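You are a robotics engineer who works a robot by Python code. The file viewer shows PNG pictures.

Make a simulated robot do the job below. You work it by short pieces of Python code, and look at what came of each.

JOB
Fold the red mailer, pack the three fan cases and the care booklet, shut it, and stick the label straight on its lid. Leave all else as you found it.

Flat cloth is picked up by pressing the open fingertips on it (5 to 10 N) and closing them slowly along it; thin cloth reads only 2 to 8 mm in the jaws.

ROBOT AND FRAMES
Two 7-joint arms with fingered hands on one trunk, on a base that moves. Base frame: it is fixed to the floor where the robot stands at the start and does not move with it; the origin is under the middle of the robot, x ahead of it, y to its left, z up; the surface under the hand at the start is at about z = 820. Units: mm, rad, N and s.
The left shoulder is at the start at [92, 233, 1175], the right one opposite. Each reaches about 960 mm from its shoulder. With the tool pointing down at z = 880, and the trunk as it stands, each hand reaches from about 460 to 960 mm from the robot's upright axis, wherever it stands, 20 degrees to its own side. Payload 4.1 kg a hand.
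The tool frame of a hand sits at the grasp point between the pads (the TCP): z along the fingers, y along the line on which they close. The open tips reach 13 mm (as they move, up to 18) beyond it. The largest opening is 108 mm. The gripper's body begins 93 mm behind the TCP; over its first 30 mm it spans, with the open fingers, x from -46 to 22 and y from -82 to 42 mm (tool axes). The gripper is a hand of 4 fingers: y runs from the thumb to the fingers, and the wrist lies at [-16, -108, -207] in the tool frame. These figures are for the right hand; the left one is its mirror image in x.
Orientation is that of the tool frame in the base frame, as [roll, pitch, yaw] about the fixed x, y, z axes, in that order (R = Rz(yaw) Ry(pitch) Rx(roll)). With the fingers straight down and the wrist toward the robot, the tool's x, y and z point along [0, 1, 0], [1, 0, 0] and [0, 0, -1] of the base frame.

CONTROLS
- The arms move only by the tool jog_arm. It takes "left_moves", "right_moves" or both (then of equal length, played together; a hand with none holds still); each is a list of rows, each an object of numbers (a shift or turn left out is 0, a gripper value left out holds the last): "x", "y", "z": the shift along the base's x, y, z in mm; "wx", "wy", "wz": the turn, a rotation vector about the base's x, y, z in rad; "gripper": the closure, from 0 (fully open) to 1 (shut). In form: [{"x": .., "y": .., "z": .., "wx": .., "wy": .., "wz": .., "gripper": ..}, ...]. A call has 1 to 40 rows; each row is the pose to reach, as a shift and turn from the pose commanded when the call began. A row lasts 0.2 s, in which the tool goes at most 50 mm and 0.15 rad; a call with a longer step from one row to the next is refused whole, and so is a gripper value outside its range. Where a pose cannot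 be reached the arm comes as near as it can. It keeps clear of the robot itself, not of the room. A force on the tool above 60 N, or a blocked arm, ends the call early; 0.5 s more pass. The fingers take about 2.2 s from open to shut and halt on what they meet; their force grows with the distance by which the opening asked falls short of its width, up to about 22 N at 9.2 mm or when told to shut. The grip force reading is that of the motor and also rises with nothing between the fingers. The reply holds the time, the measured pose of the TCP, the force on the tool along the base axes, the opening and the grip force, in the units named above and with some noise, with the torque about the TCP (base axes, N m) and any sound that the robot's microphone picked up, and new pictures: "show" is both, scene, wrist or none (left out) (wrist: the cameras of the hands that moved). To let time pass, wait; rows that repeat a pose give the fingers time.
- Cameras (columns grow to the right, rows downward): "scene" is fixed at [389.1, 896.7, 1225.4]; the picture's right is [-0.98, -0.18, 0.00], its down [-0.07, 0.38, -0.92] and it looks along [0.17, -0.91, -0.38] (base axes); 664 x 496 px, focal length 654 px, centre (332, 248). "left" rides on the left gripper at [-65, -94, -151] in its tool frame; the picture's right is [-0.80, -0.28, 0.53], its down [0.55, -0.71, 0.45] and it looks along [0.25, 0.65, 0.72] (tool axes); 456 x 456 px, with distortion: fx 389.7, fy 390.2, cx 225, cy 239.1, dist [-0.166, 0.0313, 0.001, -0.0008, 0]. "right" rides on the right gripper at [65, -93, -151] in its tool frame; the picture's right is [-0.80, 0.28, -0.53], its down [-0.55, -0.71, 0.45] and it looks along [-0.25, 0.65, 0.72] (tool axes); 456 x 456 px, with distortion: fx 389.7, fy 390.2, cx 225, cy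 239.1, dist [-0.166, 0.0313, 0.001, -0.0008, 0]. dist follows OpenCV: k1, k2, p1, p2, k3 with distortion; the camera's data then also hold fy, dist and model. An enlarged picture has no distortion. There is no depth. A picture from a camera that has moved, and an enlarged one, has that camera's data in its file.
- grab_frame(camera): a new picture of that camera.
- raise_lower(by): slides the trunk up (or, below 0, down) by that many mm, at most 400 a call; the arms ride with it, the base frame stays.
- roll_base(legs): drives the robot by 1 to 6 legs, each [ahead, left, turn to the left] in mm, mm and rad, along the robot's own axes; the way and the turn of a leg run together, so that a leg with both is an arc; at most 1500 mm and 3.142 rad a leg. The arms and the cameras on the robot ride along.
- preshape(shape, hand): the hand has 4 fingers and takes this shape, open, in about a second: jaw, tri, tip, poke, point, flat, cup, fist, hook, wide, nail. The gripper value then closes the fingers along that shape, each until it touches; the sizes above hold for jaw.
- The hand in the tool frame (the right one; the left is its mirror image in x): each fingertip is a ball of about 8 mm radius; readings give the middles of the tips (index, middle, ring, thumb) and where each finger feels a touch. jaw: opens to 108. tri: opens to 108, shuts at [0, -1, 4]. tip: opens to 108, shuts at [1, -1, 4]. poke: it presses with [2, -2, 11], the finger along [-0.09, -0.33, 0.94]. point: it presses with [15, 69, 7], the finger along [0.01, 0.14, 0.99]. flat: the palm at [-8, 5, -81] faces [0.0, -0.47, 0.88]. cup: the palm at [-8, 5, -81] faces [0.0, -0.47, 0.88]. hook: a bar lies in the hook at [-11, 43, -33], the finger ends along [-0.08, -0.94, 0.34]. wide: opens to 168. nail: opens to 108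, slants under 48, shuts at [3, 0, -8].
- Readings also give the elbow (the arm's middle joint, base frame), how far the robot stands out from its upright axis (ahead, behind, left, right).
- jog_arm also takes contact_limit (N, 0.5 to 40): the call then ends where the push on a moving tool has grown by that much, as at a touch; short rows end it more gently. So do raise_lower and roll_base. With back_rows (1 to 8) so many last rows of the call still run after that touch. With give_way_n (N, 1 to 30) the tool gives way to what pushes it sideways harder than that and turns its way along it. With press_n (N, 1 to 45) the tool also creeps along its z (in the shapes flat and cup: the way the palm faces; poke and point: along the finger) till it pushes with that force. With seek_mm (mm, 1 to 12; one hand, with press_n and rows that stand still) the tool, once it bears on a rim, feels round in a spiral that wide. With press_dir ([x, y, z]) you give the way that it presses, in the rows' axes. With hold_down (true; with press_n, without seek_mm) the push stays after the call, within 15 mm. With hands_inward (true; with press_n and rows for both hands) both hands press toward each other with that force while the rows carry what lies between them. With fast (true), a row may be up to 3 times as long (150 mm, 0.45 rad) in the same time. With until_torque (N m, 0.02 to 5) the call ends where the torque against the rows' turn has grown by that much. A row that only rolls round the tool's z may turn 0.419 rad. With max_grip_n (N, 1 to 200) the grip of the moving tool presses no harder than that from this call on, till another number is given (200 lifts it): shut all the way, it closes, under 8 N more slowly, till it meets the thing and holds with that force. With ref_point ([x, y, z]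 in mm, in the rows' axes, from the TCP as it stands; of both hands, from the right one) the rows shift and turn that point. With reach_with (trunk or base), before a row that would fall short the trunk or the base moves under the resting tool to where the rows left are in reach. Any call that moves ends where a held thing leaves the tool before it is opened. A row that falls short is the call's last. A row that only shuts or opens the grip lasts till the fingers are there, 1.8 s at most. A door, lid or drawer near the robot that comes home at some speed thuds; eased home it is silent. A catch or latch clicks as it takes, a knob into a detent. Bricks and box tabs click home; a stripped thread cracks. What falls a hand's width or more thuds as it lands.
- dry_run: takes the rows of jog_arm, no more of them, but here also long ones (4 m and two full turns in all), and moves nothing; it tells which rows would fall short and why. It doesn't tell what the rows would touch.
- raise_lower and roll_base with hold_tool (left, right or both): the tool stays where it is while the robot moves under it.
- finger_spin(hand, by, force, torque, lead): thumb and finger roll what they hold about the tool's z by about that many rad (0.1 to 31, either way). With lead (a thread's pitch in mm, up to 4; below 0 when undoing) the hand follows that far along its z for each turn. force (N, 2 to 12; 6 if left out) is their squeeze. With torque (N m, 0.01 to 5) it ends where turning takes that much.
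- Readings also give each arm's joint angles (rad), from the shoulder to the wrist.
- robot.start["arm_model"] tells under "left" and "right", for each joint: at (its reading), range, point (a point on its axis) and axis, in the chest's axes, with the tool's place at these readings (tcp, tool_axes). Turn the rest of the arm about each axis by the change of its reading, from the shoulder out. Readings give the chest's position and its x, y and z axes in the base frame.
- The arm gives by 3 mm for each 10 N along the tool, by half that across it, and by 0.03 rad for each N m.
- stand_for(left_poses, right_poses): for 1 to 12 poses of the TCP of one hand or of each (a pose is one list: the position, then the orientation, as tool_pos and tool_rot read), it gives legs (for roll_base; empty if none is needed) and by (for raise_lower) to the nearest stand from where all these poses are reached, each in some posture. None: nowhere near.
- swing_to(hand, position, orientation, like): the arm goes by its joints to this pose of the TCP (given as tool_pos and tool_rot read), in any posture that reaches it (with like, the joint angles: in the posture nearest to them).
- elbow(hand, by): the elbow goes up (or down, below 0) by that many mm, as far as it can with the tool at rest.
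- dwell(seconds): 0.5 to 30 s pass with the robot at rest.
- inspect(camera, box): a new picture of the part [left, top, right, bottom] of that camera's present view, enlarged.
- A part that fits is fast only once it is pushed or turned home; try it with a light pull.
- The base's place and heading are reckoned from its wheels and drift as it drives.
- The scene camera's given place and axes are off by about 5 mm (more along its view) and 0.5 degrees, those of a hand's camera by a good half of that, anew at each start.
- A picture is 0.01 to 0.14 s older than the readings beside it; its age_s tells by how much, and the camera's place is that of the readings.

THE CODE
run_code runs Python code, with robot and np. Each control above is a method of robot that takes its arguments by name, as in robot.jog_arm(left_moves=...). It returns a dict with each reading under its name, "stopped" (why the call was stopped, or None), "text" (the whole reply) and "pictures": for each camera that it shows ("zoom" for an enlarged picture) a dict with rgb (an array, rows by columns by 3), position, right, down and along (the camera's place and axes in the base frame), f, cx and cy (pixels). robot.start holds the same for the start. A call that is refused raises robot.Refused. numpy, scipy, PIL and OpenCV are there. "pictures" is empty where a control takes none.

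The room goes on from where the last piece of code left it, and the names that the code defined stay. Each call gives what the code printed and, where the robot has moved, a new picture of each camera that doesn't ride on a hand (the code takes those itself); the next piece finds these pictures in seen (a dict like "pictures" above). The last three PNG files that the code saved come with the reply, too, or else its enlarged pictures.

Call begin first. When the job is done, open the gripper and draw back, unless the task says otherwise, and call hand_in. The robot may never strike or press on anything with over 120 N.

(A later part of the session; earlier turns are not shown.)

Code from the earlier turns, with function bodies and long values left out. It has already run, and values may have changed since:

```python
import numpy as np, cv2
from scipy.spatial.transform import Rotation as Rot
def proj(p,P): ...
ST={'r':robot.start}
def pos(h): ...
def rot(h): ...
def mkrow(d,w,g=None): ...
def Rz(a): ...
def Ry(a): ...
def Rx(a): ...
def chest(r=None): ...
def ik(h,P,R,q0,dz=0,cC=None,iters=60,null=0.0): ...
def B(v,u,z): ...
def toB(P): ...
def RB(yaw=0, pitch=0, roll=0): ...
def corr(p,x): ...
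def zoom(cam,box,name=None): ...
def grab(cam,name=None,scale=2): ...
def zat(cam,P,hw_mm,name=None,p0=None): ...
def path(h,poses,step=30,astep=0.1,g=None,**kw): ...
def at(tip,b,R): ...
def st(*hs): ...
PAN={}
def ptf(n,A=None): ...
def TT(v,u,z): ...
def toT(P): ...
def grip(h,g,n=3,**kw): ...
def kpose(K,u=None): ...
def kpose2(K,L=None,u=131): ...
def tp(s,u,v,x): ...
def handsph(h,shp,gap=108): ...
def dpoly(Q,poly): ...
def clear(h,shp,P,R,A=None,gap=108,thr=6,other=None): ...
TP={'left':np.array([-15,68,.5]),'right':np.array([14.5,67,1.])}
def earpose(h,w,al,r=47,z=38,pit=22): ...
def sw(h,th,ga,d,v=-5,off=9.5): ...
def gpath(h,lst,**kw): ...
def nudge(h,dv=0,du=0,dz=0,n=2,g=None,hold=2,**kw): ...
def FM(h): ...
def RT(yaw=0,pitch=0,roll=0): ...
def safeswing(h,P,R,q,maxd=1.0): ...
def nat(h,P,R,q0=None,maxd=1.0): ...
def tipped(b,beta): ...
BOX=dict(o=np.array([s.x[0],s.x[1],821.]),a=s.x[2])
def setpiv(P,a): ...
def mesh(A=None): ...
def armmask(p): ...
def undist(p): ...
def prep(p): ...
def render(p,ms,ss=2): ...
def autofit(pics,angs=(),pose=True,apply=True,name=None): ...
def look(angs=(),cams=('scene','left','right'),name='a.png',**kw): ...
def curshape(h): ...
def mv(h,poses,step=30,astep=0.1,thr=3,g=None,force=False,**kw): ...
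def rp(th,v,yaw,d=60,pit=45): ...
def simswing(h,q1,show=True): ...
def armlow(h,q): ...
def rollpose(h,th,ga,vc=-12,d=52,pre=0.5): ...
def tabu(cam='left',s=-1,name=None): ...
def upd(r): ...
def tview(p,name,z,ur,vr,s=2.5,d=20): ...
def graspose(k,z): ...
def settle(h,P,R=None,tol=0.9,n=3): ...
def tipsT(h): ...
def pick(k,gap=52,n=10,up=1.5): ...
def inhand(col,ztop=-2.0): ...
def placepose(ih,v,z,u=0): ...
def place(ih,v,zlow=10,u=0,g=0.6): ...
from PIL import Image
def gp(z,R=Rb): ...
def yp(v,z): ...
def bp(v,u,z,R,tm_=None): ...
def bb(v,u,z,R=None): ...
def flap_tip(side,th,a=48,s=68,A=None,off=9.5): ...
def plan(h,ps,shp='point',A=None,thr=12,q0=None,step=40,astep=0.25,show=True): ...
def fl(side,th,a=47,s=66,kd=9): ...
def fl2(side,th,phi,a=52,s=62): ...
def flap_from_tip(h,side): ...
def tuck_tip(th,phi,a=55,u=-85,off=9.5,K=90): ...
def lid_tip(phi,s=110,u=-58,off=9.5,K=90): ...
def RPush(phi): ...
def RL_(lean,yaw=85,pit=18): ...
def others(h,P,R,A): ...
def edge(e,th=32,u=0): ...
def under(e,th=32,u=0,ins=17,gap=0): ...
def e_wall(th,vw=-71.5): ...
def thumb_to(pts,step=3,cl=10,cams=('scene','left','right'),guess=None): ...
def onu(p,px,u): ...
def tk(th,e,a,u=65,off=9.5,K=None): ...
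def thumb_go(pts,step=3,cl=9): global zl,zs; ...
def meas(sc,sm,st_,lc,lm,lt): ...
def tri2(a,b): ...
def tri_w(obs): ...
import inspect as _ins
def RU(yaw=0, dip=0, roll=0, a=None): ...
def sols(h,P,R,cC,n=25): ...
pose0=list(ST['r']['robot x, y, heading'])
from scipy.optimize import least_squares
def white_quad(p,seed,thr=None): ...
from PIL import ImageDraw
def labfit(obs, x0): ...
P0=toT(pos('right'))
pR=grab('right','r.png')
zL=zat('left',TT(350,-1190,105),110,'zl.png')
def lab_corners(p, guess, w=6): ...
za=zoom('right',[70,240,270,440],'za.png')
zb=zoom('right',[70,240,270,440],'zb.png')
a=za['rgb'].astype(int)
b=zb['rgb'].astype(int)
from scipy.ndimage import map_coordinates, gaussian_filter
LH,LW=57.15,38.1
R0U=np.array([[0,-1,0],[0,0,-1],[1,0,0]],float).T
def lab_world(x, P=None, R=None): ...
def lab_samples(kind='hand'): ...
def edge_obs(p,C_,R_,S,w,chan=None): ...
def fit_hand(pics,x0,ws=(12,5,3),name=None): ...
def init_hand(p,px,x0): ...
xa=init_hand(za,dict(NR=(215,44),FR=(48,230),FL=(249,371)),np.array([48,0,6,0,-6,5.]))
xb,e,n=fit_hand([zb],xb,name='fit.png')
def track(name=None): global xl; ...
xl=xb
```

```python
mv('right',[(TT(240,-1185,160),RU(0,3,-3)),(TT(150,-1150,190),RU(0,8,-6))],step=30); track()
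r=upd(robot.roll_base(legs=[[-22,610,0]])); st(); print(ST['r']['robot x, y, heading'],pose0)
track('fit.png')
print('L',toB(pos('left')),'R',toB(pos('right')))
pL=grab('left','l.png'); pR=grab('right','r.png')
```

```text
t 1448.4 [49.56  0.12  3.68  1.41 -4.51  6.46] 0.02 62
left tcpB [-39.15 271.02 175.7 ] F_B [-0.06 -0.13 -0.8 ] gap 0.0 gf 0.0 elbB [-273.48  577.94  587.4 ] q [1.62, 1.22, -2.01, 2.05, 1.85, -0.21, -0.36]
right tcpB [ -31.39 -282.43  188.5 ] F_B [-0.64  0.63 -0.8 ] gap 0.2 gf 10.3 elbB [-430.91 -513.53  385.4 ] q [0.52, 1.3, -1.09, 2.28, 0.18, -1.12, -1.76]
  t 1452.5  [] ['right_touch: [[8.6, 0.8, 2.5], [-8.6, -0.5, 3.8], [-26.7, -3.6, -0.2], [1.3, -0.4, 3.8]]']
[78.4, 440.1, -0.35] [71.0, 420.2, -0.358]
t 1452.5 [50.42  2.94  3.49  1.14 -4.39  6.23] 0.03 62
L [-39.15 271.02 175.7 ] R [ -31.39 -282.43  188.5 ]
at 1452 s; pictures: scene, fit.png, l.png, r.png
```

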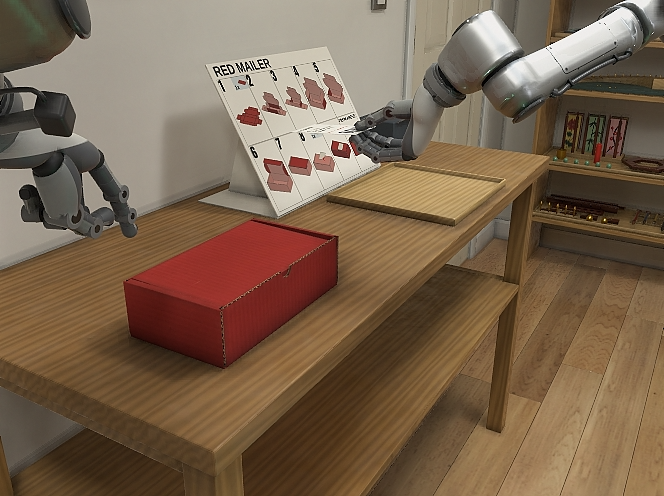

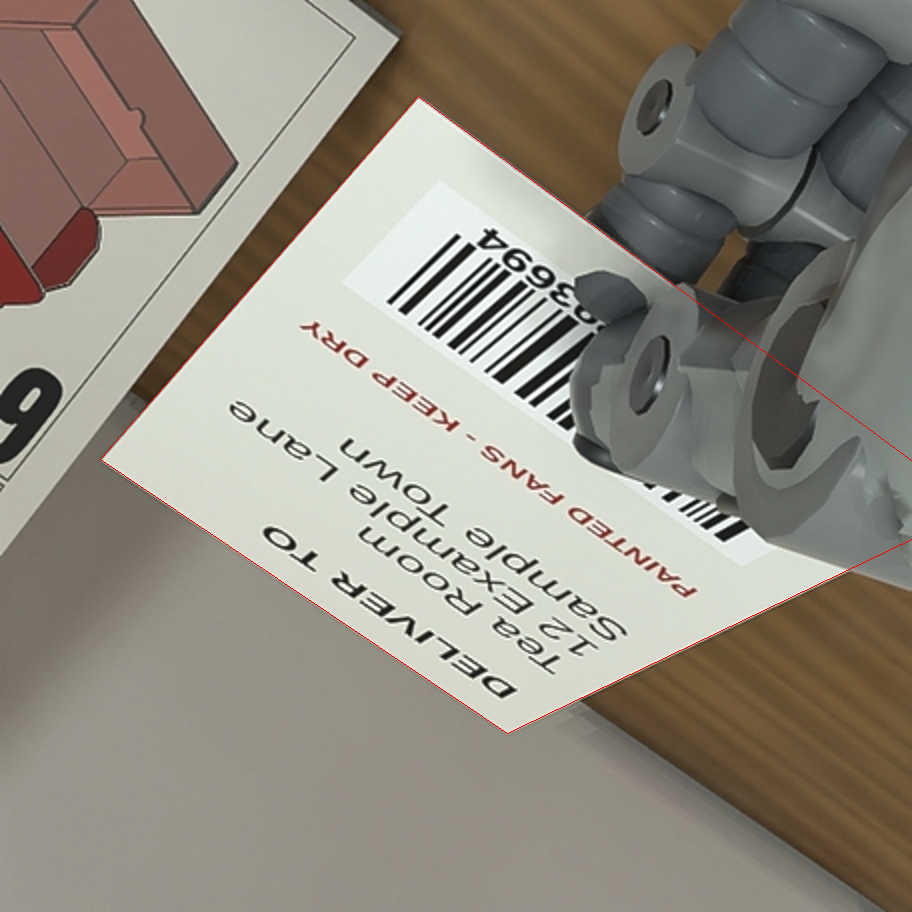

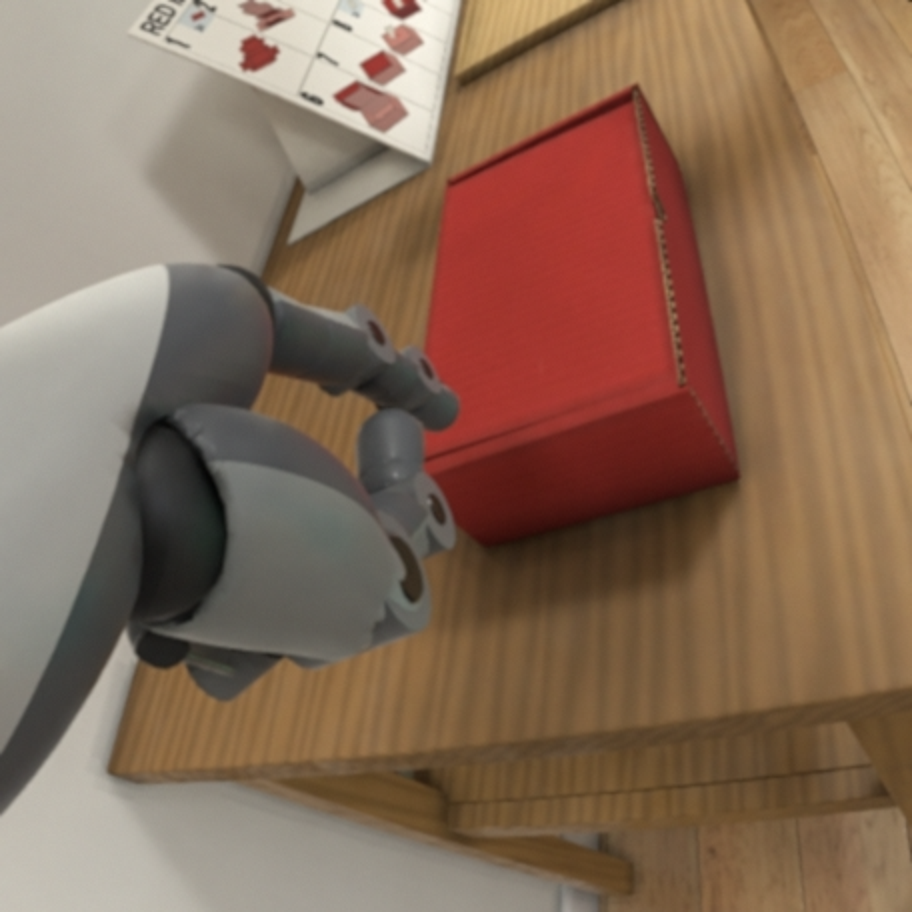

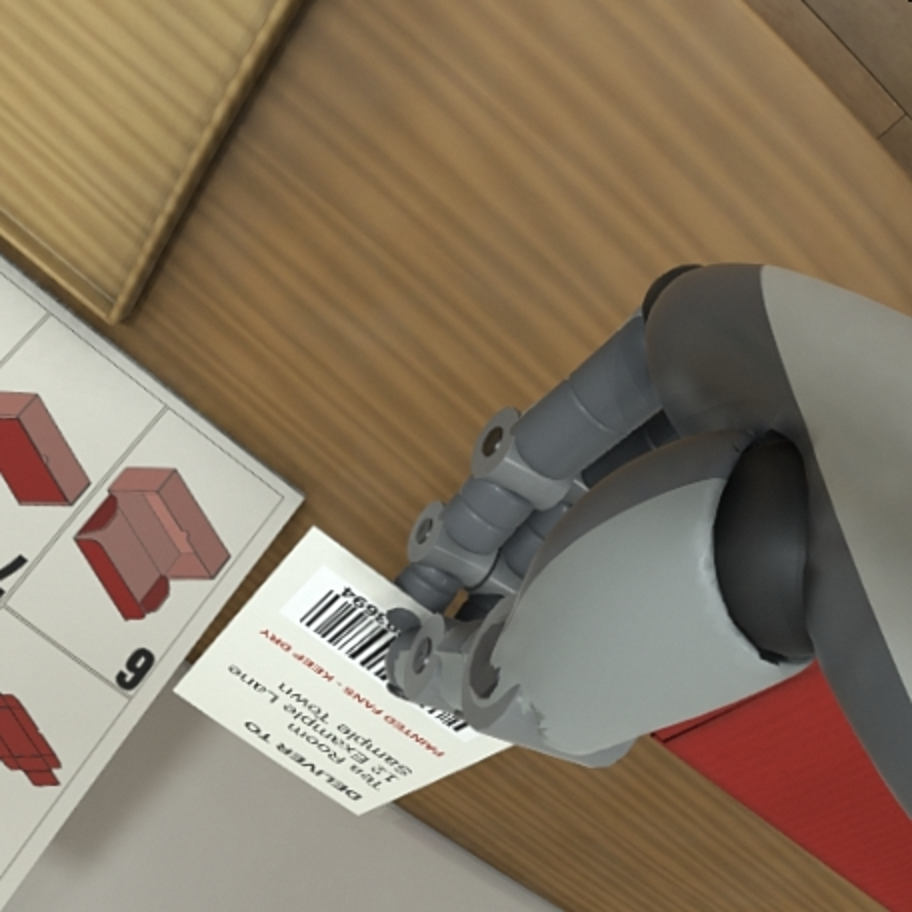

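```python
pS=grab('scene')
BOXw={'o':BOX['o'].copy(),'a':BOX['a']}
zB=zat('scene',B(0,0,50),200,None,pS)
autofit([zB],(),name='b.png'); BOXw={'o':BOX['o'].copy(),'a':BOX['a']}; print('scene',BOXw)
autofit([pL],(),name='a.png'); print('left',BOX)
print(PAN['lid']['poly'] if 'lid' in PAN else PAN.keys()); print(ptf('lid',None))
for n in PAN: 
    R_,t=ptf(n,None); W=np.array([np.r_[q_[:2],0] for q_ in PAN[n]['poly']])@R_.T+t; print(n,W.min(0),W.max(0))
```

```text
fit dv,du [ 0.53 -0.85] rot 0.11 {} rms 0.086
scene {'o': array([649.78, 161.34, 821.  ]), 'a': np.float64(-18.897429763563668)}
fit dv,du [-2.75  1.77] rot -0.32 {} rms 0.122
left {'o': array([647.75, 163.9 , 821.  ]), 'a': np.float64(-19.215647873822277)}
[[ 145.2 -117.     0. ]
 [ 284.3 -117.     0. ]
 [ 284.3  117.     0. ]
 [ 145.2  117.     0. ]]
(array([[-1.  ,  0.  ,  0.02],
       [ 0.  ,  1.  ,  0.  ],
       [-0.02,  0.  , -1.  ]]), array([216.88,   0.  ,  77.53]))
base [ -71.7 -128.5    1.5] [ 71.7 128.5   1.5]
F [ -71.7 -125.5    1.5] [-71.7 125.5  75.3]
K [  71.7 -125.5    1.5] [ 71.7 125.5  75. ]
lid [ -67.38 -117.     72.57] [ 71.7 117.   75. ]
tuck [ -67.38 -113.5     4.87] [-67.38 113.5   72.57]
eFL [-71.7  117.21   4.8 ] [ -4.21 125.5   72.8 ]
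eKL [  3.71 125.5    4.8 ] [ 71.7  126.69  72.8 ]
dL [-62.08 117.     8.62] [ 68.9  119.25  74.95]
oL [-73.  128.5   1.5] [ 73.  128.5  75.5]
sL [-69.   122.72  75.5 ] [ 69.   128.5   76.01]
iL [-69.   122.72   4.31] [ 69.   122.72  76.01]
eFR [ -71.7 -125.5    4.8] [  -3.7 -125.5   72.8]
eKR [   3.71 -125.5     4.8 ] [  71.7  -124.31   72.8 ]
dR [ -62.08 -124.86    9.06] [  68.9  -117.     74.95]
oR [ -73.  -128.5    1.5] [  73.  -128.5   75.5]
sR [ -69.  -128.5   75.5] [  69.   -122.76   76.31]
iR [ -69.   -122.76    4.61] [  69.   -122.76   76.31]
at 1452 s; pictures: b.png, a.png
```

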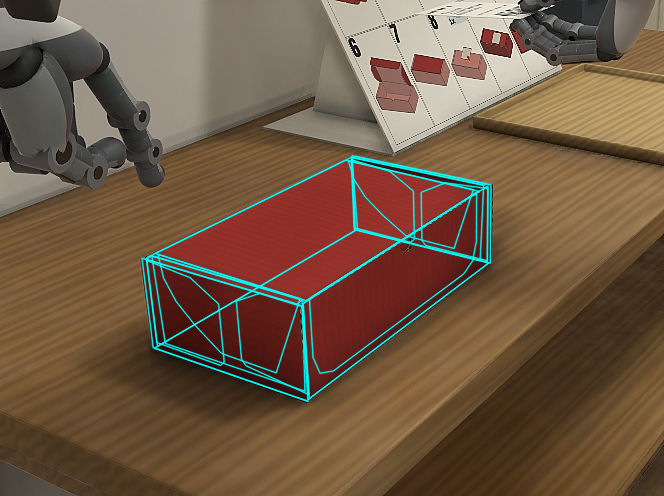

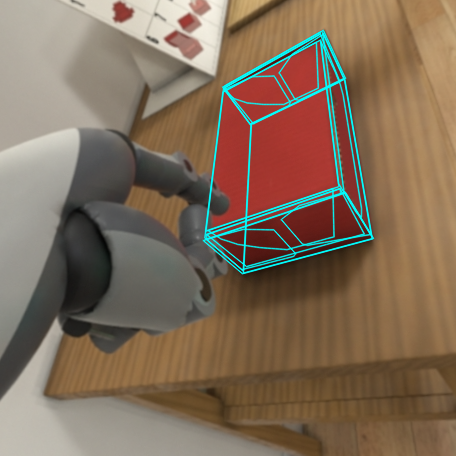

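```python
xl=np.array([49.6,0.3,3.6,1.2,-4.45,6.35])
UT=-20.0; ZL=75.5
def hand_for(th,h,x=None,dv=0,du=0,dyaw=0,droll=0):
    x=xl if x is None else x
    RL=Rz(BOX['a']+dyaw)@Ry(th)@Rx(droll); C_=B(LH+dv,UT+du,ZL+h)-RL@np.array([LH,0,0])
    F=RL@(Rz(x[3])@Ry(x[4])@Rx(x[5])).T; return C_-F@x[:3],F@R0U
for th in (12,14,16,18):
    P,R=hand_for(th,0); print(th,toB(P),clear('right','jaw',P,R,None,0,15))
Ph,Rh=hand_for(16,20)
qr=plan('right',[(B(-45,-200,175),hand_for(10,0)[1]),(Ph+[0,0,25],Rh),(Ph,Rh)],'jaw',step=60)
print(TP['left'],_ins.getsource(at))
for yaw in (-60,-75,-90):
    RLf=RB(yaw,5); Pf=at(TP['left'],(47,UT,87),RLf)
    q,e,m,pts=ik('left',Pf,RLf,[1.0,0.9,-1.2,1.7,0.8,-0.7,0.3]); print(yaw,q,round(e,1),round(m,2),toB(pts[3]),clear('left','point',Pf,RLf,None,100,10,other=('right','jaw',*hand_for(16,0),0)))
```

```text
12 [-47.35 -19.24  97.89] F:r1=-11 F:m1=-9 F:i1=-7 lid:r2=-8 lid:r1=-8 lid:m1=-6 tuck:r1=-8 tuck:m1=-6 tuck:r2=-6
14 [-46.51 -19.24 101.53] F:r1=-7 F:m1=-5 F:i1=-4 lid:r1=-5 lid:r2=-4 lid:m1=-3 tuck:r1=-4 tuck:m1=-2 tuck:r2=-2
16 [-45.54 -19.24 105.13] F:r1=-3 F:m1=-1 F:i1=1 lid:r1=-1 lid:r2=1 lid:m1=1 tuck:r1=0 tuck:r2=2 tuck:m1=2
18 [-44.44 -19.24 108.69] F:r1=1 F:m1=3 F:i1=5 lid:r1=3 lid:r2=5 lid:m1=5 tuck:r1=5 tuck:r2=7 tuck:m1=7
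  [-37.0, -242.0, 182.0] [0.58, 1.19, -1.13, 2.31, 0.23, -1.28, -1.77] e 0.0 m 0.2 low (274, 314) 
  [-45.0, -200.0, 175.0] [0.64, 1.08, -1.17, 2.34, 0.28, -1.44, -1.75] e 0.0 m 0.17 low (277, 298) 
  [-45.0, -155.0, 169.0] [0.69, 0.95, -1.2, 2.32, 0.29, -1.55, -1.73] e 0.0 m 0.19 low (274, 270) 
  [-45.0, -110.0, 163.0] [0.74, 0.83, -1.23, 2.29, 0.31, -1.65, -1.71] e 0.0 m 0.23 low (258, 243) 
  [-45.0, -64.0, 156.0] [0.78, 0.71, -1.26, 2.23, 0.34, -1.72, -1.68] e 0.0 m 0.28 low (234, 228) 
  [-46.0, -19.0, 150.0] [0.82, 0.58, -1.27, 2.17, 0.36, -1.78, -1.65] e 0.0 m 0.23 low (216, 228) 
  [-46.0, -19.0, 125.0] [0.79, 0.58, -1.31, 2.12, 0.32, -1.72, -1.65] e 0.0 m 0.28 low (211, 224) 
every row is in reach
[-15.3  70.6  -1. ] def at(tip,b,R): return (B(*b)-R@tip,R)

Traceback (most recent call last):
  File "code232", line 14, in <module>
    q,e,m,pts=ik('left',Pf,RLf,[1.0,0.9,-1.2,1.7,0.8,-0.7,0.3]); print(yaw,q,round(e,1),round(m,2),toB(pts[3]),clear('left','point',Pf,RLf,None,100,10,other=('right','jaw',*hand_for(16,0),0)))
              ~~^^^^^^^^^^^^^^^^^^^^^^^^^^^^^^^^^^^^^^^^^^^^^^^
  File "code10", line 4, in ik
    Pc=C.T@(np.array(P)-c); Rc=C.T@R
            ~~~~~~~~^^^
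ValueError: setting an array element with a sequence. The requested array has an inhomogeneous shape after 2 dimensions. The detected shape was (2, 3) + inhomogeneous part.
at 1452 s; pictures: scene
```

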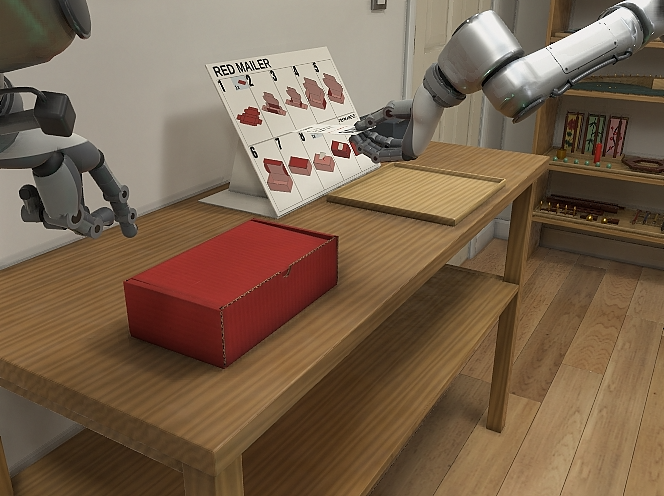

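```python
c,C=chest()
for th in (20,21,22):
    P,R=hand_for(th,0); print(th,toB(P),clear('right','jaw',P,R,None,0,15),'|',clear('right','jaw',P,R,None,8,15))
P,R=hand_for(21,0)
for dv,du in ((0,0),(-50,60),(-60,120),(-30,120)):
    cC=(c+Rz(BOX['a'])@np.array([dv,du,0.]),C)
    q,e,m,pts=ik('right',P,R,qr,cC=cC); q2,e2,m2,_=ik('right',P+Rz(BOX['a'])@[-60,0,0],R,q,cC=cC); print((dv,du),'R',q,round(m,2),round(m2,2))
    for yaw in (-50,-70):
        Pf,RLf=at(TP['left'],(47,UT,87),RB(yaw,5))
        q,e,m,pts=ik('left',Pf,RLf,[1.2,0.9,-1.5,1.7,1.0,-0.6,0.3],cC=cC); print('     L',yaw,q,round(e,1),round(m,2),toB(pts[3]),clear('left','point',Pf,RLf,None,100,10,other=('right','jaw',P,R,0)))
```

```text
20 [-43.22 -19.24 112.22] F:r1=5 F:m1=7 F:r2=9 lid:r1=8 lid:r2=9 lid:m1=10 tuck:r1=9 tuck:r2=11 tuck:m1=11 | F:r1=4 F:m1=6 F:r2=6 lid:r1=6 lid:r2=6 lid:m1=8 tuck:r1=7 tuck:r2=8 tuck:m1=9
21 [-42.56 -19.24 113.96] F:r1=8 F:m1=10 F:r2=11 lid:r1=10 lid:r2=11 lid:m1=12 tuck:r1=11 tuck:r2=13 tuck:m1=13 | F:r1=6 F:m1=8 F:r2=8 lid:r1=8 lid:r2=8 lid:m1=10 tuck:r1=9 tuck:r2=10 tuck:m1=11
22 [-41.88 -19.24 115.7 ] F:r1=10 F:m1=12 F:r2=13 lid:r1=12 lid:r2=13 lid:m1=14 tuck:r1=13 | F:r1=8 F:r2=10 F:m1=10 lid:r1=10 lid:r2=10 lid:m1=12 tuck:r1=11 tuck:r2=12 tuck:m1=13
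(0, 0) R [ 0.8   0.57 -1.27  2.09  0.43 -1.72 -1.68] 0.29 0.18
     L -50 [ 1.03  0.62 -1.41  1.72  0.65 -0.72  0.75] 0.0 0.79 [-209.15  449.26  337.42] lid:i2=1
     L -70 [ 1.23  0.64 -1.56  1.57  1.32 -0.46  0.05] 0.1 0.94 [-179.35  432.84  403.59] lid:i2=1
(-50, 60) R [ 0.81  0.7  -1.22  2.02  0.49 -1.56 -1.79] 0.45 0.32
     L -50 [ 1.13  0.44 -1.42  1.45  0.78 -0.67  0.66] 0.1 0.84 [-233.27  434.48  345.27] lid:i2=1
     L -70 [ 1.3   0.42 -1.54  1.25  1.6  -0.49 -0.21] 0.0 0.82 [-210.61  407.48  402.66] lid:i2=1
(-60, 120) R [ 0.78  0.84 -1.19  2.03  0.52 -1.46 -1.85] 0.48 0.3
     L -50 [ 1.18  0.29 -1.43  1.28  0.82 -0.66  0.65] 0.0 0.69 [-237.46  431.99  345.23] lid:i2=1
     L -70 [ 1.33  0.25 -1.49  1.03  1.65 -0.54 -0.28] 0.1 0.65 [-222.26  401.21  392.9 ] lid:i2=1
(-30, 120) R [ 0.74  0.86 -1.2   2.12  0.49 -1.5  -1.81] 0.39 0.23
     L -50 [ 1.14  0.32 -1.42  1.4   0.71 -0.72  0.73] 0.0 0.72 [-212.74  448.4   334.01] lid:i2=1
     L -70 [ 1.3   0.32 -1.53  1.23  1.44 -0.51 -0.04] 0.0 0.72 [-191.84  429.64  390.55] lid:i2=1
at 1452 s; pictures: none, as the robot has not moved
```

```python
r=upd(robot.roll_base(legs=[[-45,45,0]])); print(ST['r']['robot x, y, heading'])
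r=upd(robot.elbow(hand='left',by=-110)); st()
pL=grab('left'); autofit([pL],(),name='a.png')
Ph,Rh=hand_for(21,30)
Pl,Rl=at(TP['left'],(45,130,150),RB(-55,5))
plan('left',[(Pl,Rl)],'point',step=80)
plan('right',[(B(-55,-160,180),hand_for(14,0)[1]),(Ph+[0,0,15],Rh),(Ph,Rh)],'jaw',step=80);
```

```text
[56.0, 504.3, -0.349]
left tcpB [-82.32 316.23 174.5 ] F_B [-0.16  0.47  0.1 ] gap 0.0 gf 0.1 elbB [-354.77  666.47  480.  ] q [1.11, 1.27, -1.35, 2.07, 1.57, -0.57, -0.23]
right tcpB [ -70.91 -238.21  188.8 ] F_B [-0.03  0.09  0.  ] gap 0.2 gf 10.3 elbB [-470.39 -470.85  387.  ] q [0.52, 1.3, -1.09, 2.29, 0.19, -1.12, -1.76]
  t 1455.6  [] ['right_touch: [[9.7, 0.9, 4.3], [-8.4, -0.8, 4.2], [-25.7, -3.0, -0.9], [1.0, -1.1, 2.6]]']
fit dv,du [0.94 0.23] rot -0.02 {} rms 0.074
  [-33.0, 256.0, 159.0] [1.16, 1.07, -1.4, 1.93, 1.31, -0.55, 0.09] e 0.0 m 0.59 low (313, 814) 
  [17.0, 196.0, 143.0] [1.17, 0.87, -1.4, 1.75, 1.14, -0.59, 0.32] e 0.0 m 0.77 low (275, 747) 
every row is in reach
  [-63.0, -199.0, 184.0] [0.64, 1.2, -1.12, 2.28, 0.34, -1.26, -1.8] e 0.1 m 0.23 low (287, 344) 
  [-55.0, -160.0, 180.0] [0.74, 1.09, -1.15, 2.26, 0.47, -1.4, -1.81] e 0.1 m 0.25 low (293, 330) 
  [-49.0, -90.0, 169.0] [0.83, 0.9, -1.19, 2.21, 0.53, -1.55, -1.77] e 0.1 m 0.31 low (289, 296) 
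  [-43.0, -19.0, 159.0] [0.91, 0.72, -1.21, 2.11, 0.59, -1.64, -1.73] e 0.2 m 0.36 low (272, 283) 
  [-43.0, -19.0, 144.0] [0.89, 0.71, -1.23, 2.08, 0.56, -1.62, -1.73] e 0.0 m 0.39 low (267, 280) 
every row is in reach
at 1456 s; pictures: scene, a.png
```

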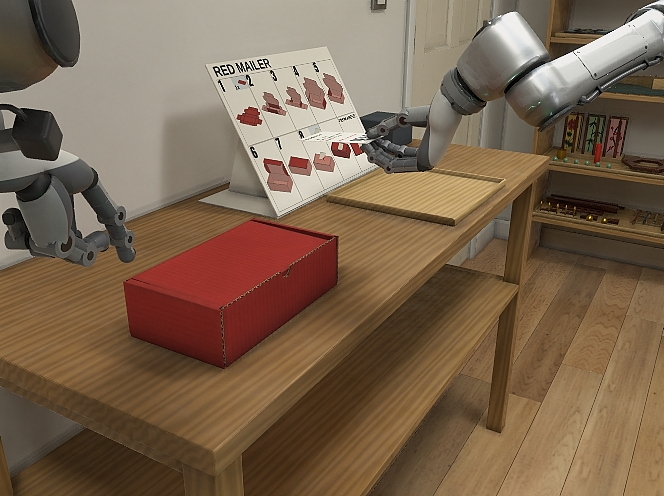

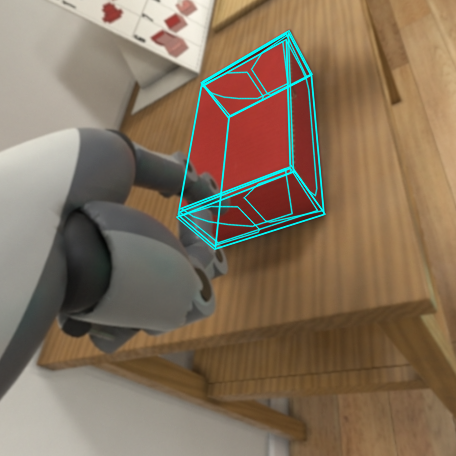

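```python
mv('right',[(B(-55,-160,180),hand_for(14,0)[1]),(Ph+[0,0,15],Rh),(Ph,Rh)],step=30)
Pl,Rl=at(TP['left'],(75,130,150),RB(-65,8))
mv('left',[(Pl,Rl)],step=35)
print(settle('right',Ph,Rh)); upd(robot.dwell(seconds=0.5)); st()
track('fit.png')
pL=grab('left','l.png'); pR=grab('right','r.png')
```

```text
[-0.6  0.2  0.9]
left tcpB [ 60.21 199.79 138.7 ] F_B [ 0.1  -0.28 -0.2 ] gap 0.0 gf 0.0 elbB [-251.62  537.93  417.5 ] q [1.19, 0.81, -1.32, 1.52, 1.61, -0.59, -0.29]
right tcpB [-41.9  -19.29 143.2 ] F_B [-1.34  0.8   1.4 ] gap 0.2 gf 10.8 elbB [-303.21 -306.64  308.8 ] q [0.89, 0.71, -1.24, 2.1, 0.56, -1.63, -1.73]
  t 1462.9  [] ['right_touch: [[8.7, 1.1, 3.5], [-9.2, -1.4, 4.2], [-27.3, -3.2, -1.8], [1.0, 0.1, 3.0]]']
t 1462.9 [49.91  3.79  3.49  2.28 -4.4   6.77] 0.02 62
at 1463 s; pictures: scene, fit.png, l.png, r.png
```

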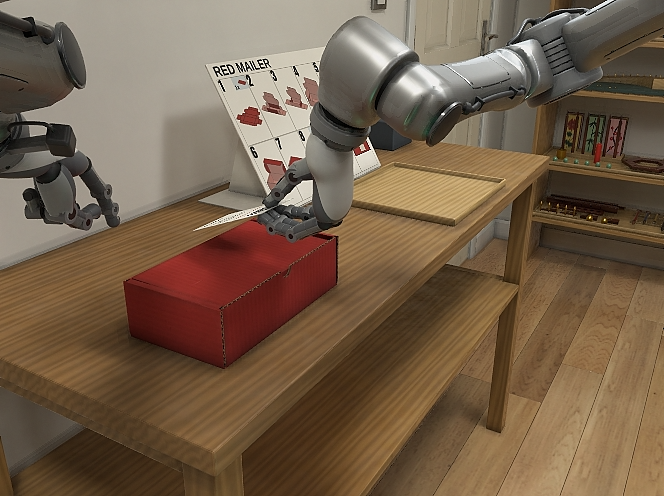

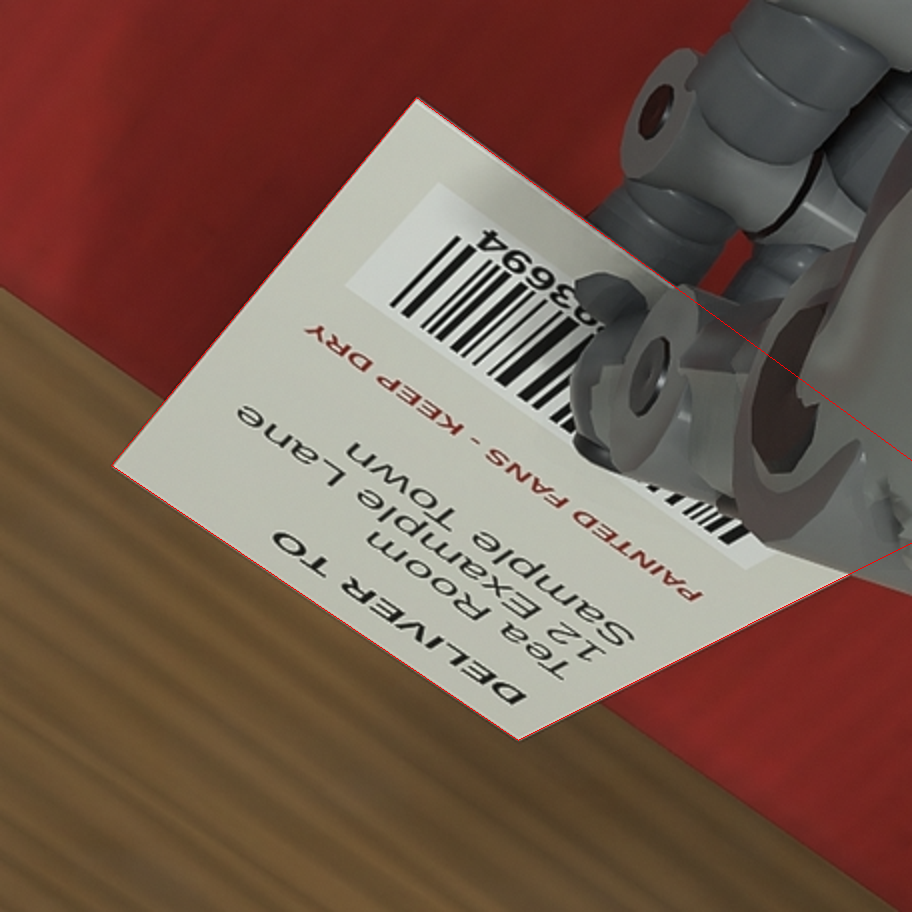

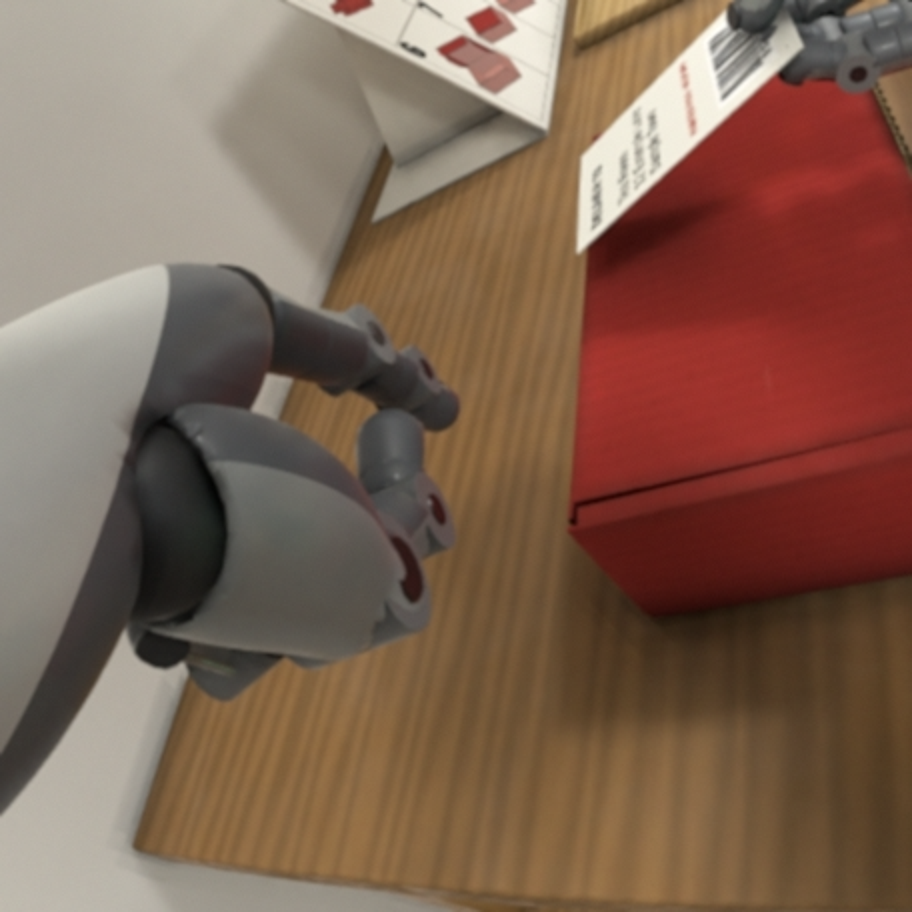

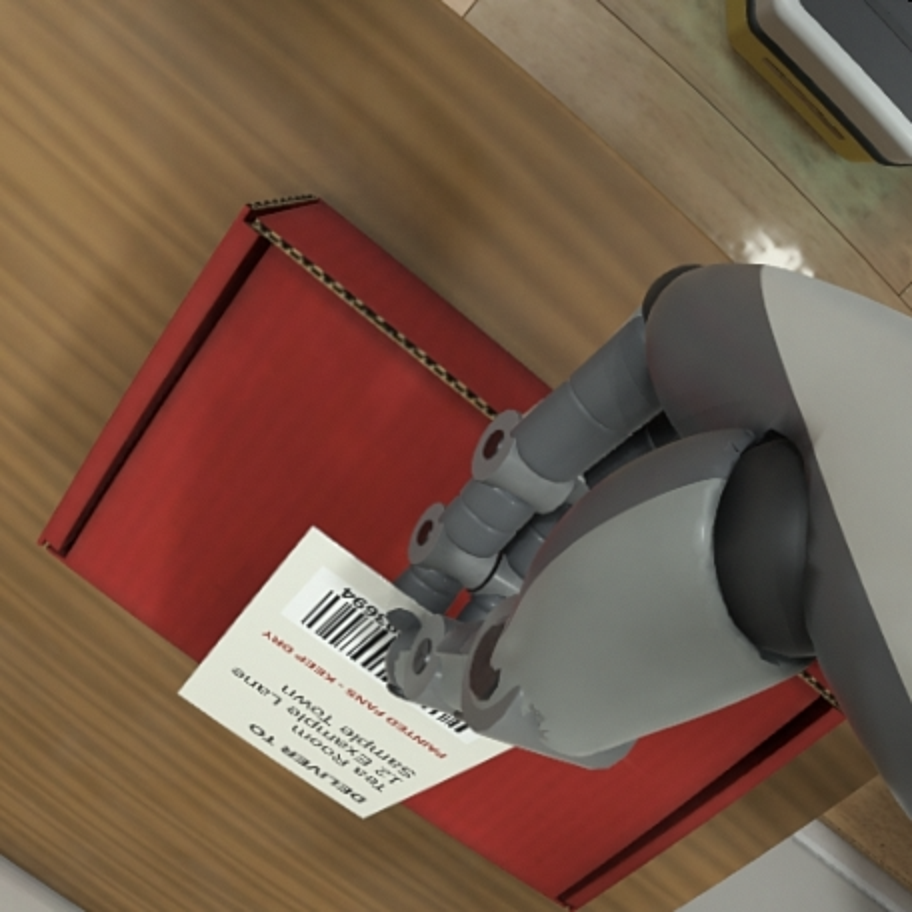

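```python
def boxin(p,name=None):
    o0,a0=BOX['o'].copy(),BOX['a']; autofit([p],(),name=name); b={'o':BOX['o'].copy(),'a':BOX['a']}; BOX['o'],BOX['a']=o0,a0; return b
def lab_box(x,bx):
    Rb=Rz(bx['a']); return bx['o']+Rb@x[:3], Rb@Rz(x[3])@Ry(x[4])@Rx(x[5])
def fit_box(items,x0,ws=(14,6,3),name=None,prior=None):
    # items: (picture, box pose for that picture, samples)
    x=np.array(x0,float)
    for w in ws:
        O=[(p,bx,edge_obs(p,*lab_box(x,bx),S,w)) for p,bx,S in items]
        def f(x):
            out=[]
            for p,bx,ob in O:
                C_,R_=lab_box(x,bx); out.append(((proj(p,C_+np.array([o[0] for o in ob])@R_.T)-np.array([o[1] for o in ob]))*np.array([o[2] for o in ob])).sum(1))
            if prior is not None: out.append((x-prior[0])*prior[1])
            return np.concatenate(out)
        s=least_squares(f,x,loss='soft_l1',f_scale=0.5); x=s.x
    if name:
        ims=[]
        for p,bx,S in items:
            C_,R_=lab_box(x,bx); im=Image.fromarray(p['rgb']); d=ImageDraw.Draw(im)
            q=proj(p,C_+np.array([[-LH,-LW,0],[LH,-LW,0],[LH,LW,0],[-LH,LW,0],[-LH,-LW,0]])@R_.T); d.line([tuple(v) for v in q],fill='cyan'); ims.append(np.array(im))
        H=max(i.shape[0] for i in ims); Image.fromarray(np.hstack([np.pad(i,((0,H-i.shape[0]),(0,0),(0,0))) for i in ims])).save(name)
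    return x,np.median(np.abs(s.fun)),len(s.fun)
def rel(C_,R_,bx):
    Rb=Rz(bx['a']); e=Rot.from_matrix(Rb.T@R_).as_euler('ZYX',degrees=True); return np.r_[Rb.T@(C_-bx['o']),e]
def edges(x):
    R_=Rz(x[3])@Ry(x[4])@Rx(x[5]); return 'FL',x[:3]+R_@[LH,LW,0],'FR',x[:3]+R_@[LH,-LW,0]
bR=boxin(pR,'br.png'); xR=rel(*lab_world(xl),bR); print('right',xR,edges(xR))
pS=grab('scene'); zS_=zat('scene',lab_box(xR,BOXw)[0],75,None,pS)
xS,e,n=fit_box([(zS_,BOXw,lab_samples())],xR,name='fs.png'); print('scene',xS,e,n,edges(xS))
bL=boxin(pL); zL=zat('left',lab_box(xR,bL)[0],75,None,pL)
xL,e,n=fit_box([(zL,bL,lab_samples())],xR,ws=(25,14,6,3),name='fl.png'); print('left',xL,e,n,edges(xL))
```

```text
fit dv,du [-3.65  5.23] rot 0.07 {} rms 0.331
right [  8.26 -21.61 124.68   1.36  21.05   0.76] ('FL', array([ 60.86,  17.74, 104.62]), 'FR', array([ 62.3 , -58.44, 103.68]))
scene [ -3.21  -7.81 131.64   0.82  21.25   0.54] 0.06993258768987731 55 ('FL', array([ 49.63,  31.05, 111.27]), 'FR', array([ 50.46, -45.15, 110.6 ]))
fit dv,du [-6.45  4.51] rot -1.96 {} rms 0.381
left [  3.15  -3.82 136.73   5.05  20.61   2.75] 0.02854697449627097 48 ('FL', array([ 53.72,  38.85, 118.31]), 'FR', array([ 59.15, -37.08, 114.9 ]))
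at 1463 s; pictures: br.png, fs.png, fl.png
```

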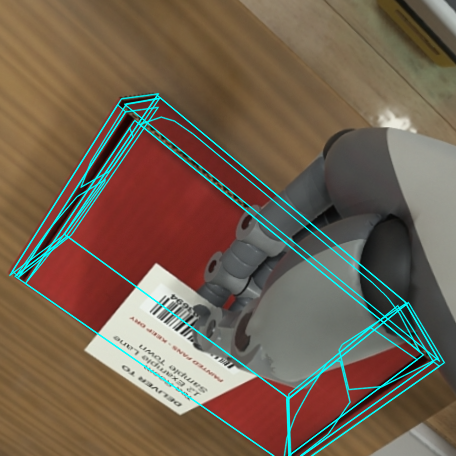

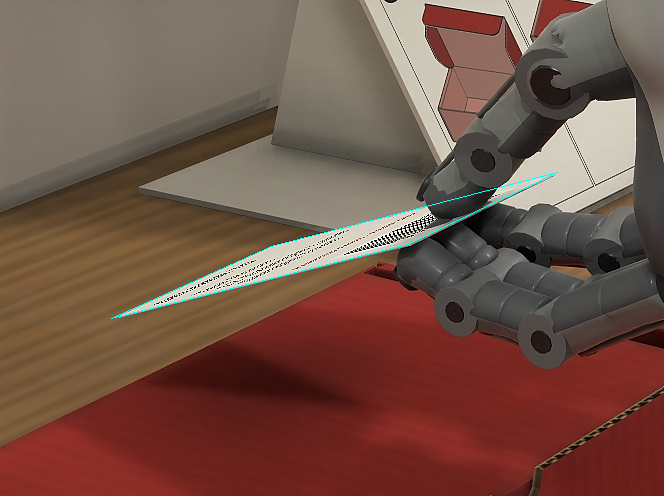

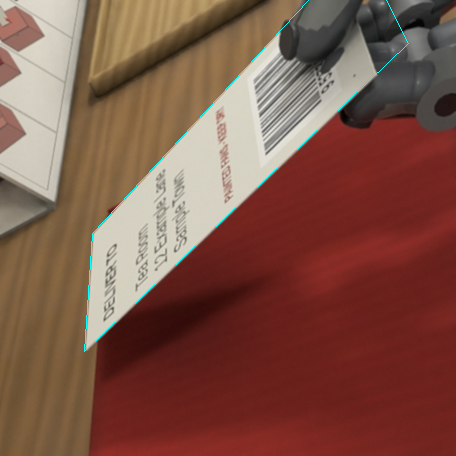

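```python
HV,HU=73.2,130.0
def redness(p):
    im=gaussian_filter(p['rgb'].astype(float),(0.6,0.6,0)); R_,G,B_=im[...,0],im[...,1],im[...,2]
    return (R_-G)/(R_+5)-0.8*np.maximum(G-B_,0)/(R_+5), im
EDG=dict(rear=((HV,-112,76.3),(HV,112,76.3)),Rtop=((-66,-HU,77.3),(66,-HU,77.3)),Ltop=((-66,HU,77.3),(66,HU,77.3)),
 fbot=((-HV,-120,0),(-HV,120,0)),Lbot=((-66,HU,0),(66,HU,0)),Rbot=((-66,-HU,0),(66,-HU,0)),
 KLv=((HV,HU,8),(HV,HU,68)),FRv=((-HV,-HU,8),(-HV,-HU,68)),FLv=((-HV,HU,8),(-HV,HU,68)),KRv=((HV,-HU,8),(HV,-HU,68)))
def box_obs(p,bx,names,w):
    sc,im=redness(p); Rb=Rz(bx['a']); cen=proj(p,bx['o']+[0,0,38])[0]; out=[]
    for nme in names:
        a,b=map(np.array,EDG[nme])
        for t in np.linspace(0,1,max(8,int(np.linalg.norm(b-a)/6))):
            Xb=a+(b-a)*t; q=proj(p,[bx['o']+Rb@Xb,bx['o']+Rb@(Xb+(b-a)*0.01)]); tt=q[1]-q[0]; tt/=np.linalg.norm(tt); nn=np.array([tt[1],-tt[0]]); nn*=np.sign(nn@(q[0]-cen))
            s=np.arange(-w-3,w+3.01,.25); pts=q[0]+s[:,None]*nn
            if pts.min()<2 or pts[:,0].max()>sc.shape[1]-3 or pts[:,1].max()>sc.shape[0]-3: continue
            col=np.stack([np.mean([map_coordinates(im[...,c_],(pts+tt*k)[:,::-1].T,order=1) for k in (-1,0,1)],0) for c_ in range(3)],1)
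            ci,co=col[:6].mean(0),col[-6:].mean(0)
            if not(ci[0]>1.8*ci[1] and 1.1*co[1]<co[0]<1.7*co[1] and co[1]>1.2*co[2]): continue
            g=col[:,1]; d=np.gradient(g); i=d.argmax()
            if d[i]<0.5 or i<4 or i>len(s)-5: continue
            j=slice(max(0,i-5),i+6); ww=np.maximum(d[j]-0.4*d[i],0); so=(s[j]*ww).sum()/ww.sum()
            out.append((Xb,q[0]+so*nn,nn,nme))
    return out
def register(p,bx,names,ws=(10,5,3),sig=(4,4,3,.008,.008,.008),name=None):
    x=np.zeros(6); Rb=Rz(bx['a'])
    for w in ws:
        ob=box_obs(corr(p,x),bx,names,w*min(2,p['f']/390)); X=bx['o']+np.array([o[0] for o in ob])@Rb.T; Q=np.array([o[1] for o in ob]); N=np.array([o[2] for o in ob])
        f=lambda x: np.r_[((proj(corr(p,x),X)-Q)*N).sum(1)*0.5,x/np.array(sig)]
        s=least_squares(f,x,loss='soft_l1',f_scale=1.0,x_scale=np.array(sig)); x=s.x
    res=s.fun[:-6]*2; print('  reg',x[:3],np.degrees(x[3:]),{n:(sum(o[3]==n for o in ob),round(float(np.mean([r_ for r_,o in zip(res,ob) if o[3]==n] or [0])),2)) for n in names})
    return corr(p,x),x
pR2,xr=register(pR,BOX,['rear','Rtop','Ltop','fbot','FRv'])
pL2,xl_=register(pL,BOX,['rear','Lbot','KLv'])
zB=zat('scene',B(0,0,50),200,None,pS); zB2,xs=register(zB,BOXw,['rear','Rtop','Lbot','fbot','KLv','FRv'])
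def like(z,p0,p1):
    # carry the correction p0->p1 over to another picture of the same camera
    A0=np.stack([p0['right'],p0['down'],p0['along']],1); A1=np.stack([p1['right'],p1['down'],p1['along']],1); D=A1@np.linalg.inv(A0); q=dict(z)
    for k in ('right','down','along'): q[k]=D@z[k]
    q['position']=z['position']+p1['position']-p0['position']; return q
zR=zoom('right',[70,240,270,440]); zR2=like(zR,pR,pR2); zL2=like(zL,pL,pL2); zS2=like(zS_,zB,zB2)
S=lab_samples()
xR=fit_box([(zR2,BOX,S)],rel(*lab_world(xl),BOX),ws=(25,12,5,3))[0]; print('right',xR)
xS=fit_box([(zS2,BOXw,S)],xS,ws=(25,12,5,3))[0]; print('scene',xS)
xL=fit_box([(zL2,BOX,S)],xR,ws=(25,12,5,3))[0]; print('left',xL)
xJ,e,n=fit_box([(zR2,BOX,S),(zS2,BOXw,S),(zL2,BOX,S)],xR,ws=(25,14,10),name='fj.png'); print('joint',xJ,e,n,edges(xJ))
```

```text
reg [-3.59 -1.81 -4.1 ] [-0.2  -0.21 -0.2 ] {'rear': (21, -0.01), 'Rtop': (22, -0.31), 'Ltop': (11, 0.15), 'fbot': (18, -0.57), 'FRv': (10, 1.39)}
  reg [-2.08 -1.47 -0.66] [ 0.13 -0.22 -0.09] {'rear': (23, 0.15), 'Lbot': (16, 0.12), 'KLv': (10, -0.33)}
  reg [ 5.27  2.46 -4.26] [ 0.16 -0.3   0.07] {'rear': (33, 0.4), 'Rtop': (1, 3.94), 'Lbot': (22, 0.26), 'fbot': (40, 0.27), 'KLv': (10, -0.67), 'FRv': (10, -0.73)}
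right [  4.93 -20.86 128.86   1.52  20.74   0.66]
scene [-85.34  81.8  173.72  25.88  16.    12.21]
left [ -2.01   0.68 140.85   3.23  20.42   2.65]
joint [  6.55 -20.66 126.83   1.6   20.53   1.06] 0.8878375949528245 170 ('FL', array([ 59.23,  18.92, 107.44]), 'FR', array([ 60.87, -57.25, 106.12]))
at 1463 s; pictures: fj.png
```

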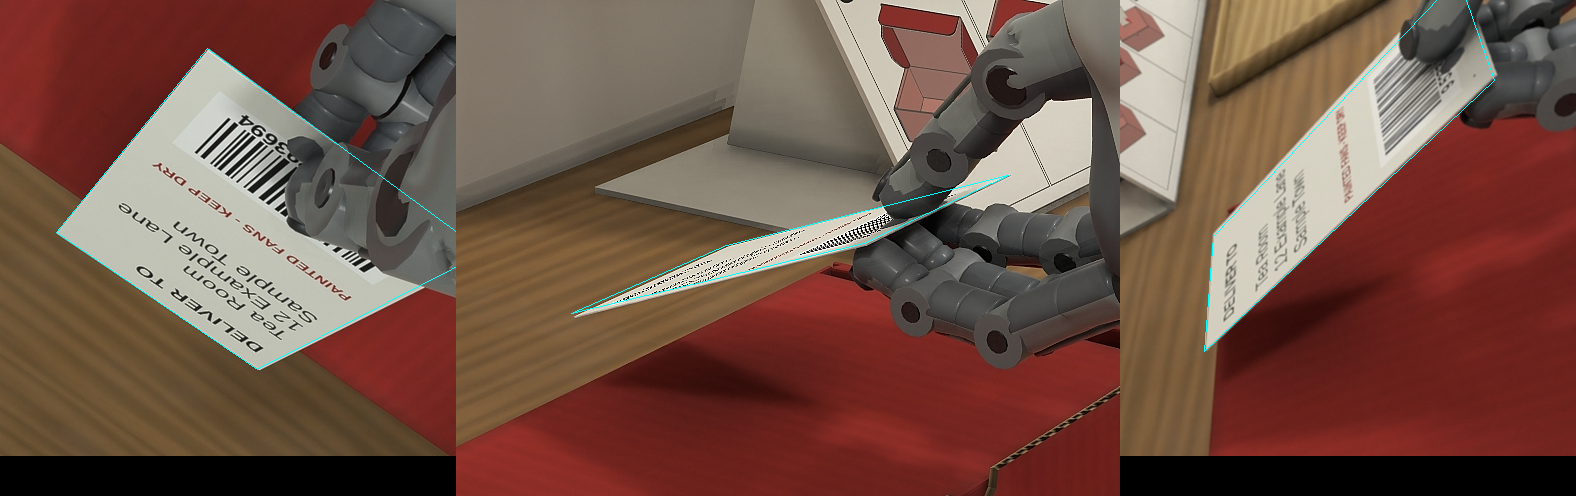

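```python
def targ(th,h,dv=0,du=0):
    R_=Ry(th); return np.r_[np.array([LH+dv,UT+du,ZL+h])-R_@[LH,0,0],0,th,0]
def correct(xm,xt,n=4,**kw):
    C0,R0=lab_box(xm,BOX); C1,R1=lab_box(xt,BOX); D=R1@R0.T; P=pos('right'); d=C1+D@(P-C0)-P; w=Rot.from_matrix(D).as_rotvec()
    rows=[mkrow(d*(i+1)/n,w*(i+1)/n) for i in range(n)]+[mkrow(d,w)]*2
    return upd(robot.jog_arm(right_moves=rows,**kw))
def meas(x0,cams='RSL',name='fj.png',ws=(25,14,8),Lnames=['rear','Lbot','KLv'],SL=None):
    global pR,pL,pS,zR2,zL2,zS2,pR2,pL2
    S=lab_samples(); it=[]
    pR=grab('right'); pR2,_=register(pR,BOX,['rear','Rtop','Ltop','fbot','FRv']); zR2=like(zoom('right',[70,240,270,440]),pR,pR2)
    xR,e,n=fit_box([(zR2,BOX,S)],x0,ws=(25,12,5,3)); print('right',xR,round(e,2),edges(xR)); it.append((zR2,BOX,S))
    if 'S' in cams:
        pS=grab('scene'); zS2=like(zat('scene',lab_box(xR,BOXw)[0],75,None,pS),zB,zB2); it.append((zS2,BOXw,S))
    if 'L' in cams:
        pL=grab('left'); pL2,_=register(pL,BOX,Lnames); zL2=like(zat('left',lab_box(xR,BOX)[0],75,None,pL),pL,pL2); it.append((zL2,BOX,SL or S))
    xJ,e,n=fit_box(it,xR,ws=ws,name=name); print('joint',xJ,round(e,2),edges(xJ))
    return xR,xJ
xm=(xJ+np.array([4.93,-20.86,128.86,1.52,20.74,0.66]))/2
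xt=targ(21,8); r=correct(xm,xt,n=6); st('right')
xR,xJ=meas(xt); print('target',xt)
```

```text
right tcpB [-44.72 -16.99 119.9 ] F_B [-0.22  0.03  0.7 ] gap 0.2 gf 9.9 elbB [-304.02 -298.24  297.6 ] q [0.87, 0.68, -1.27, 2.05, 0.52, -1.62, -1.7]
  t 1465.0  [] ['right_touch: [[9.1, 0.9, 3.8], [-8.0, -1.3, 3.6], [-26.3, -2.9, -0.5], [0.5, -0.7, 2.8]]']
  reg [-6.08  1.52 -5.14] [ 0.04  0.79 -0.06] {'rear': (30, -0.48), 'Rtop': (19, -0.02), 'Ltop': (14, 2.1), 'fbot': (17, -1.29), 'FRv': (10, 1.17)}
right [  3.2  -20.89 105.74  -0.08  21.82   0.37] 0.02 ('FL', array([56.4 , 17.13, 84.73]), 'FR', array([ 56.11, -59.06,  84.28]))
  reg [-2.01 -1.51 -0.56] [ 0.13 -0.22 -0.07] {'rear': (37, 0.09), 'Lbot': (16, 0.1), 'KLv': (10, -0.29)}
joint [  5.81 -20.68 101.82  -0.02  21.3    0.28] 1.44 ('FL', array([59.13, 17.4 , 81.23]), 'FR', array([ 58.97, -58.8 ,  80.88]))
target [  3.8  -20.   103.98   0.    21.     0.  ]
at 1465 s; pictures: scene, fj.png
```

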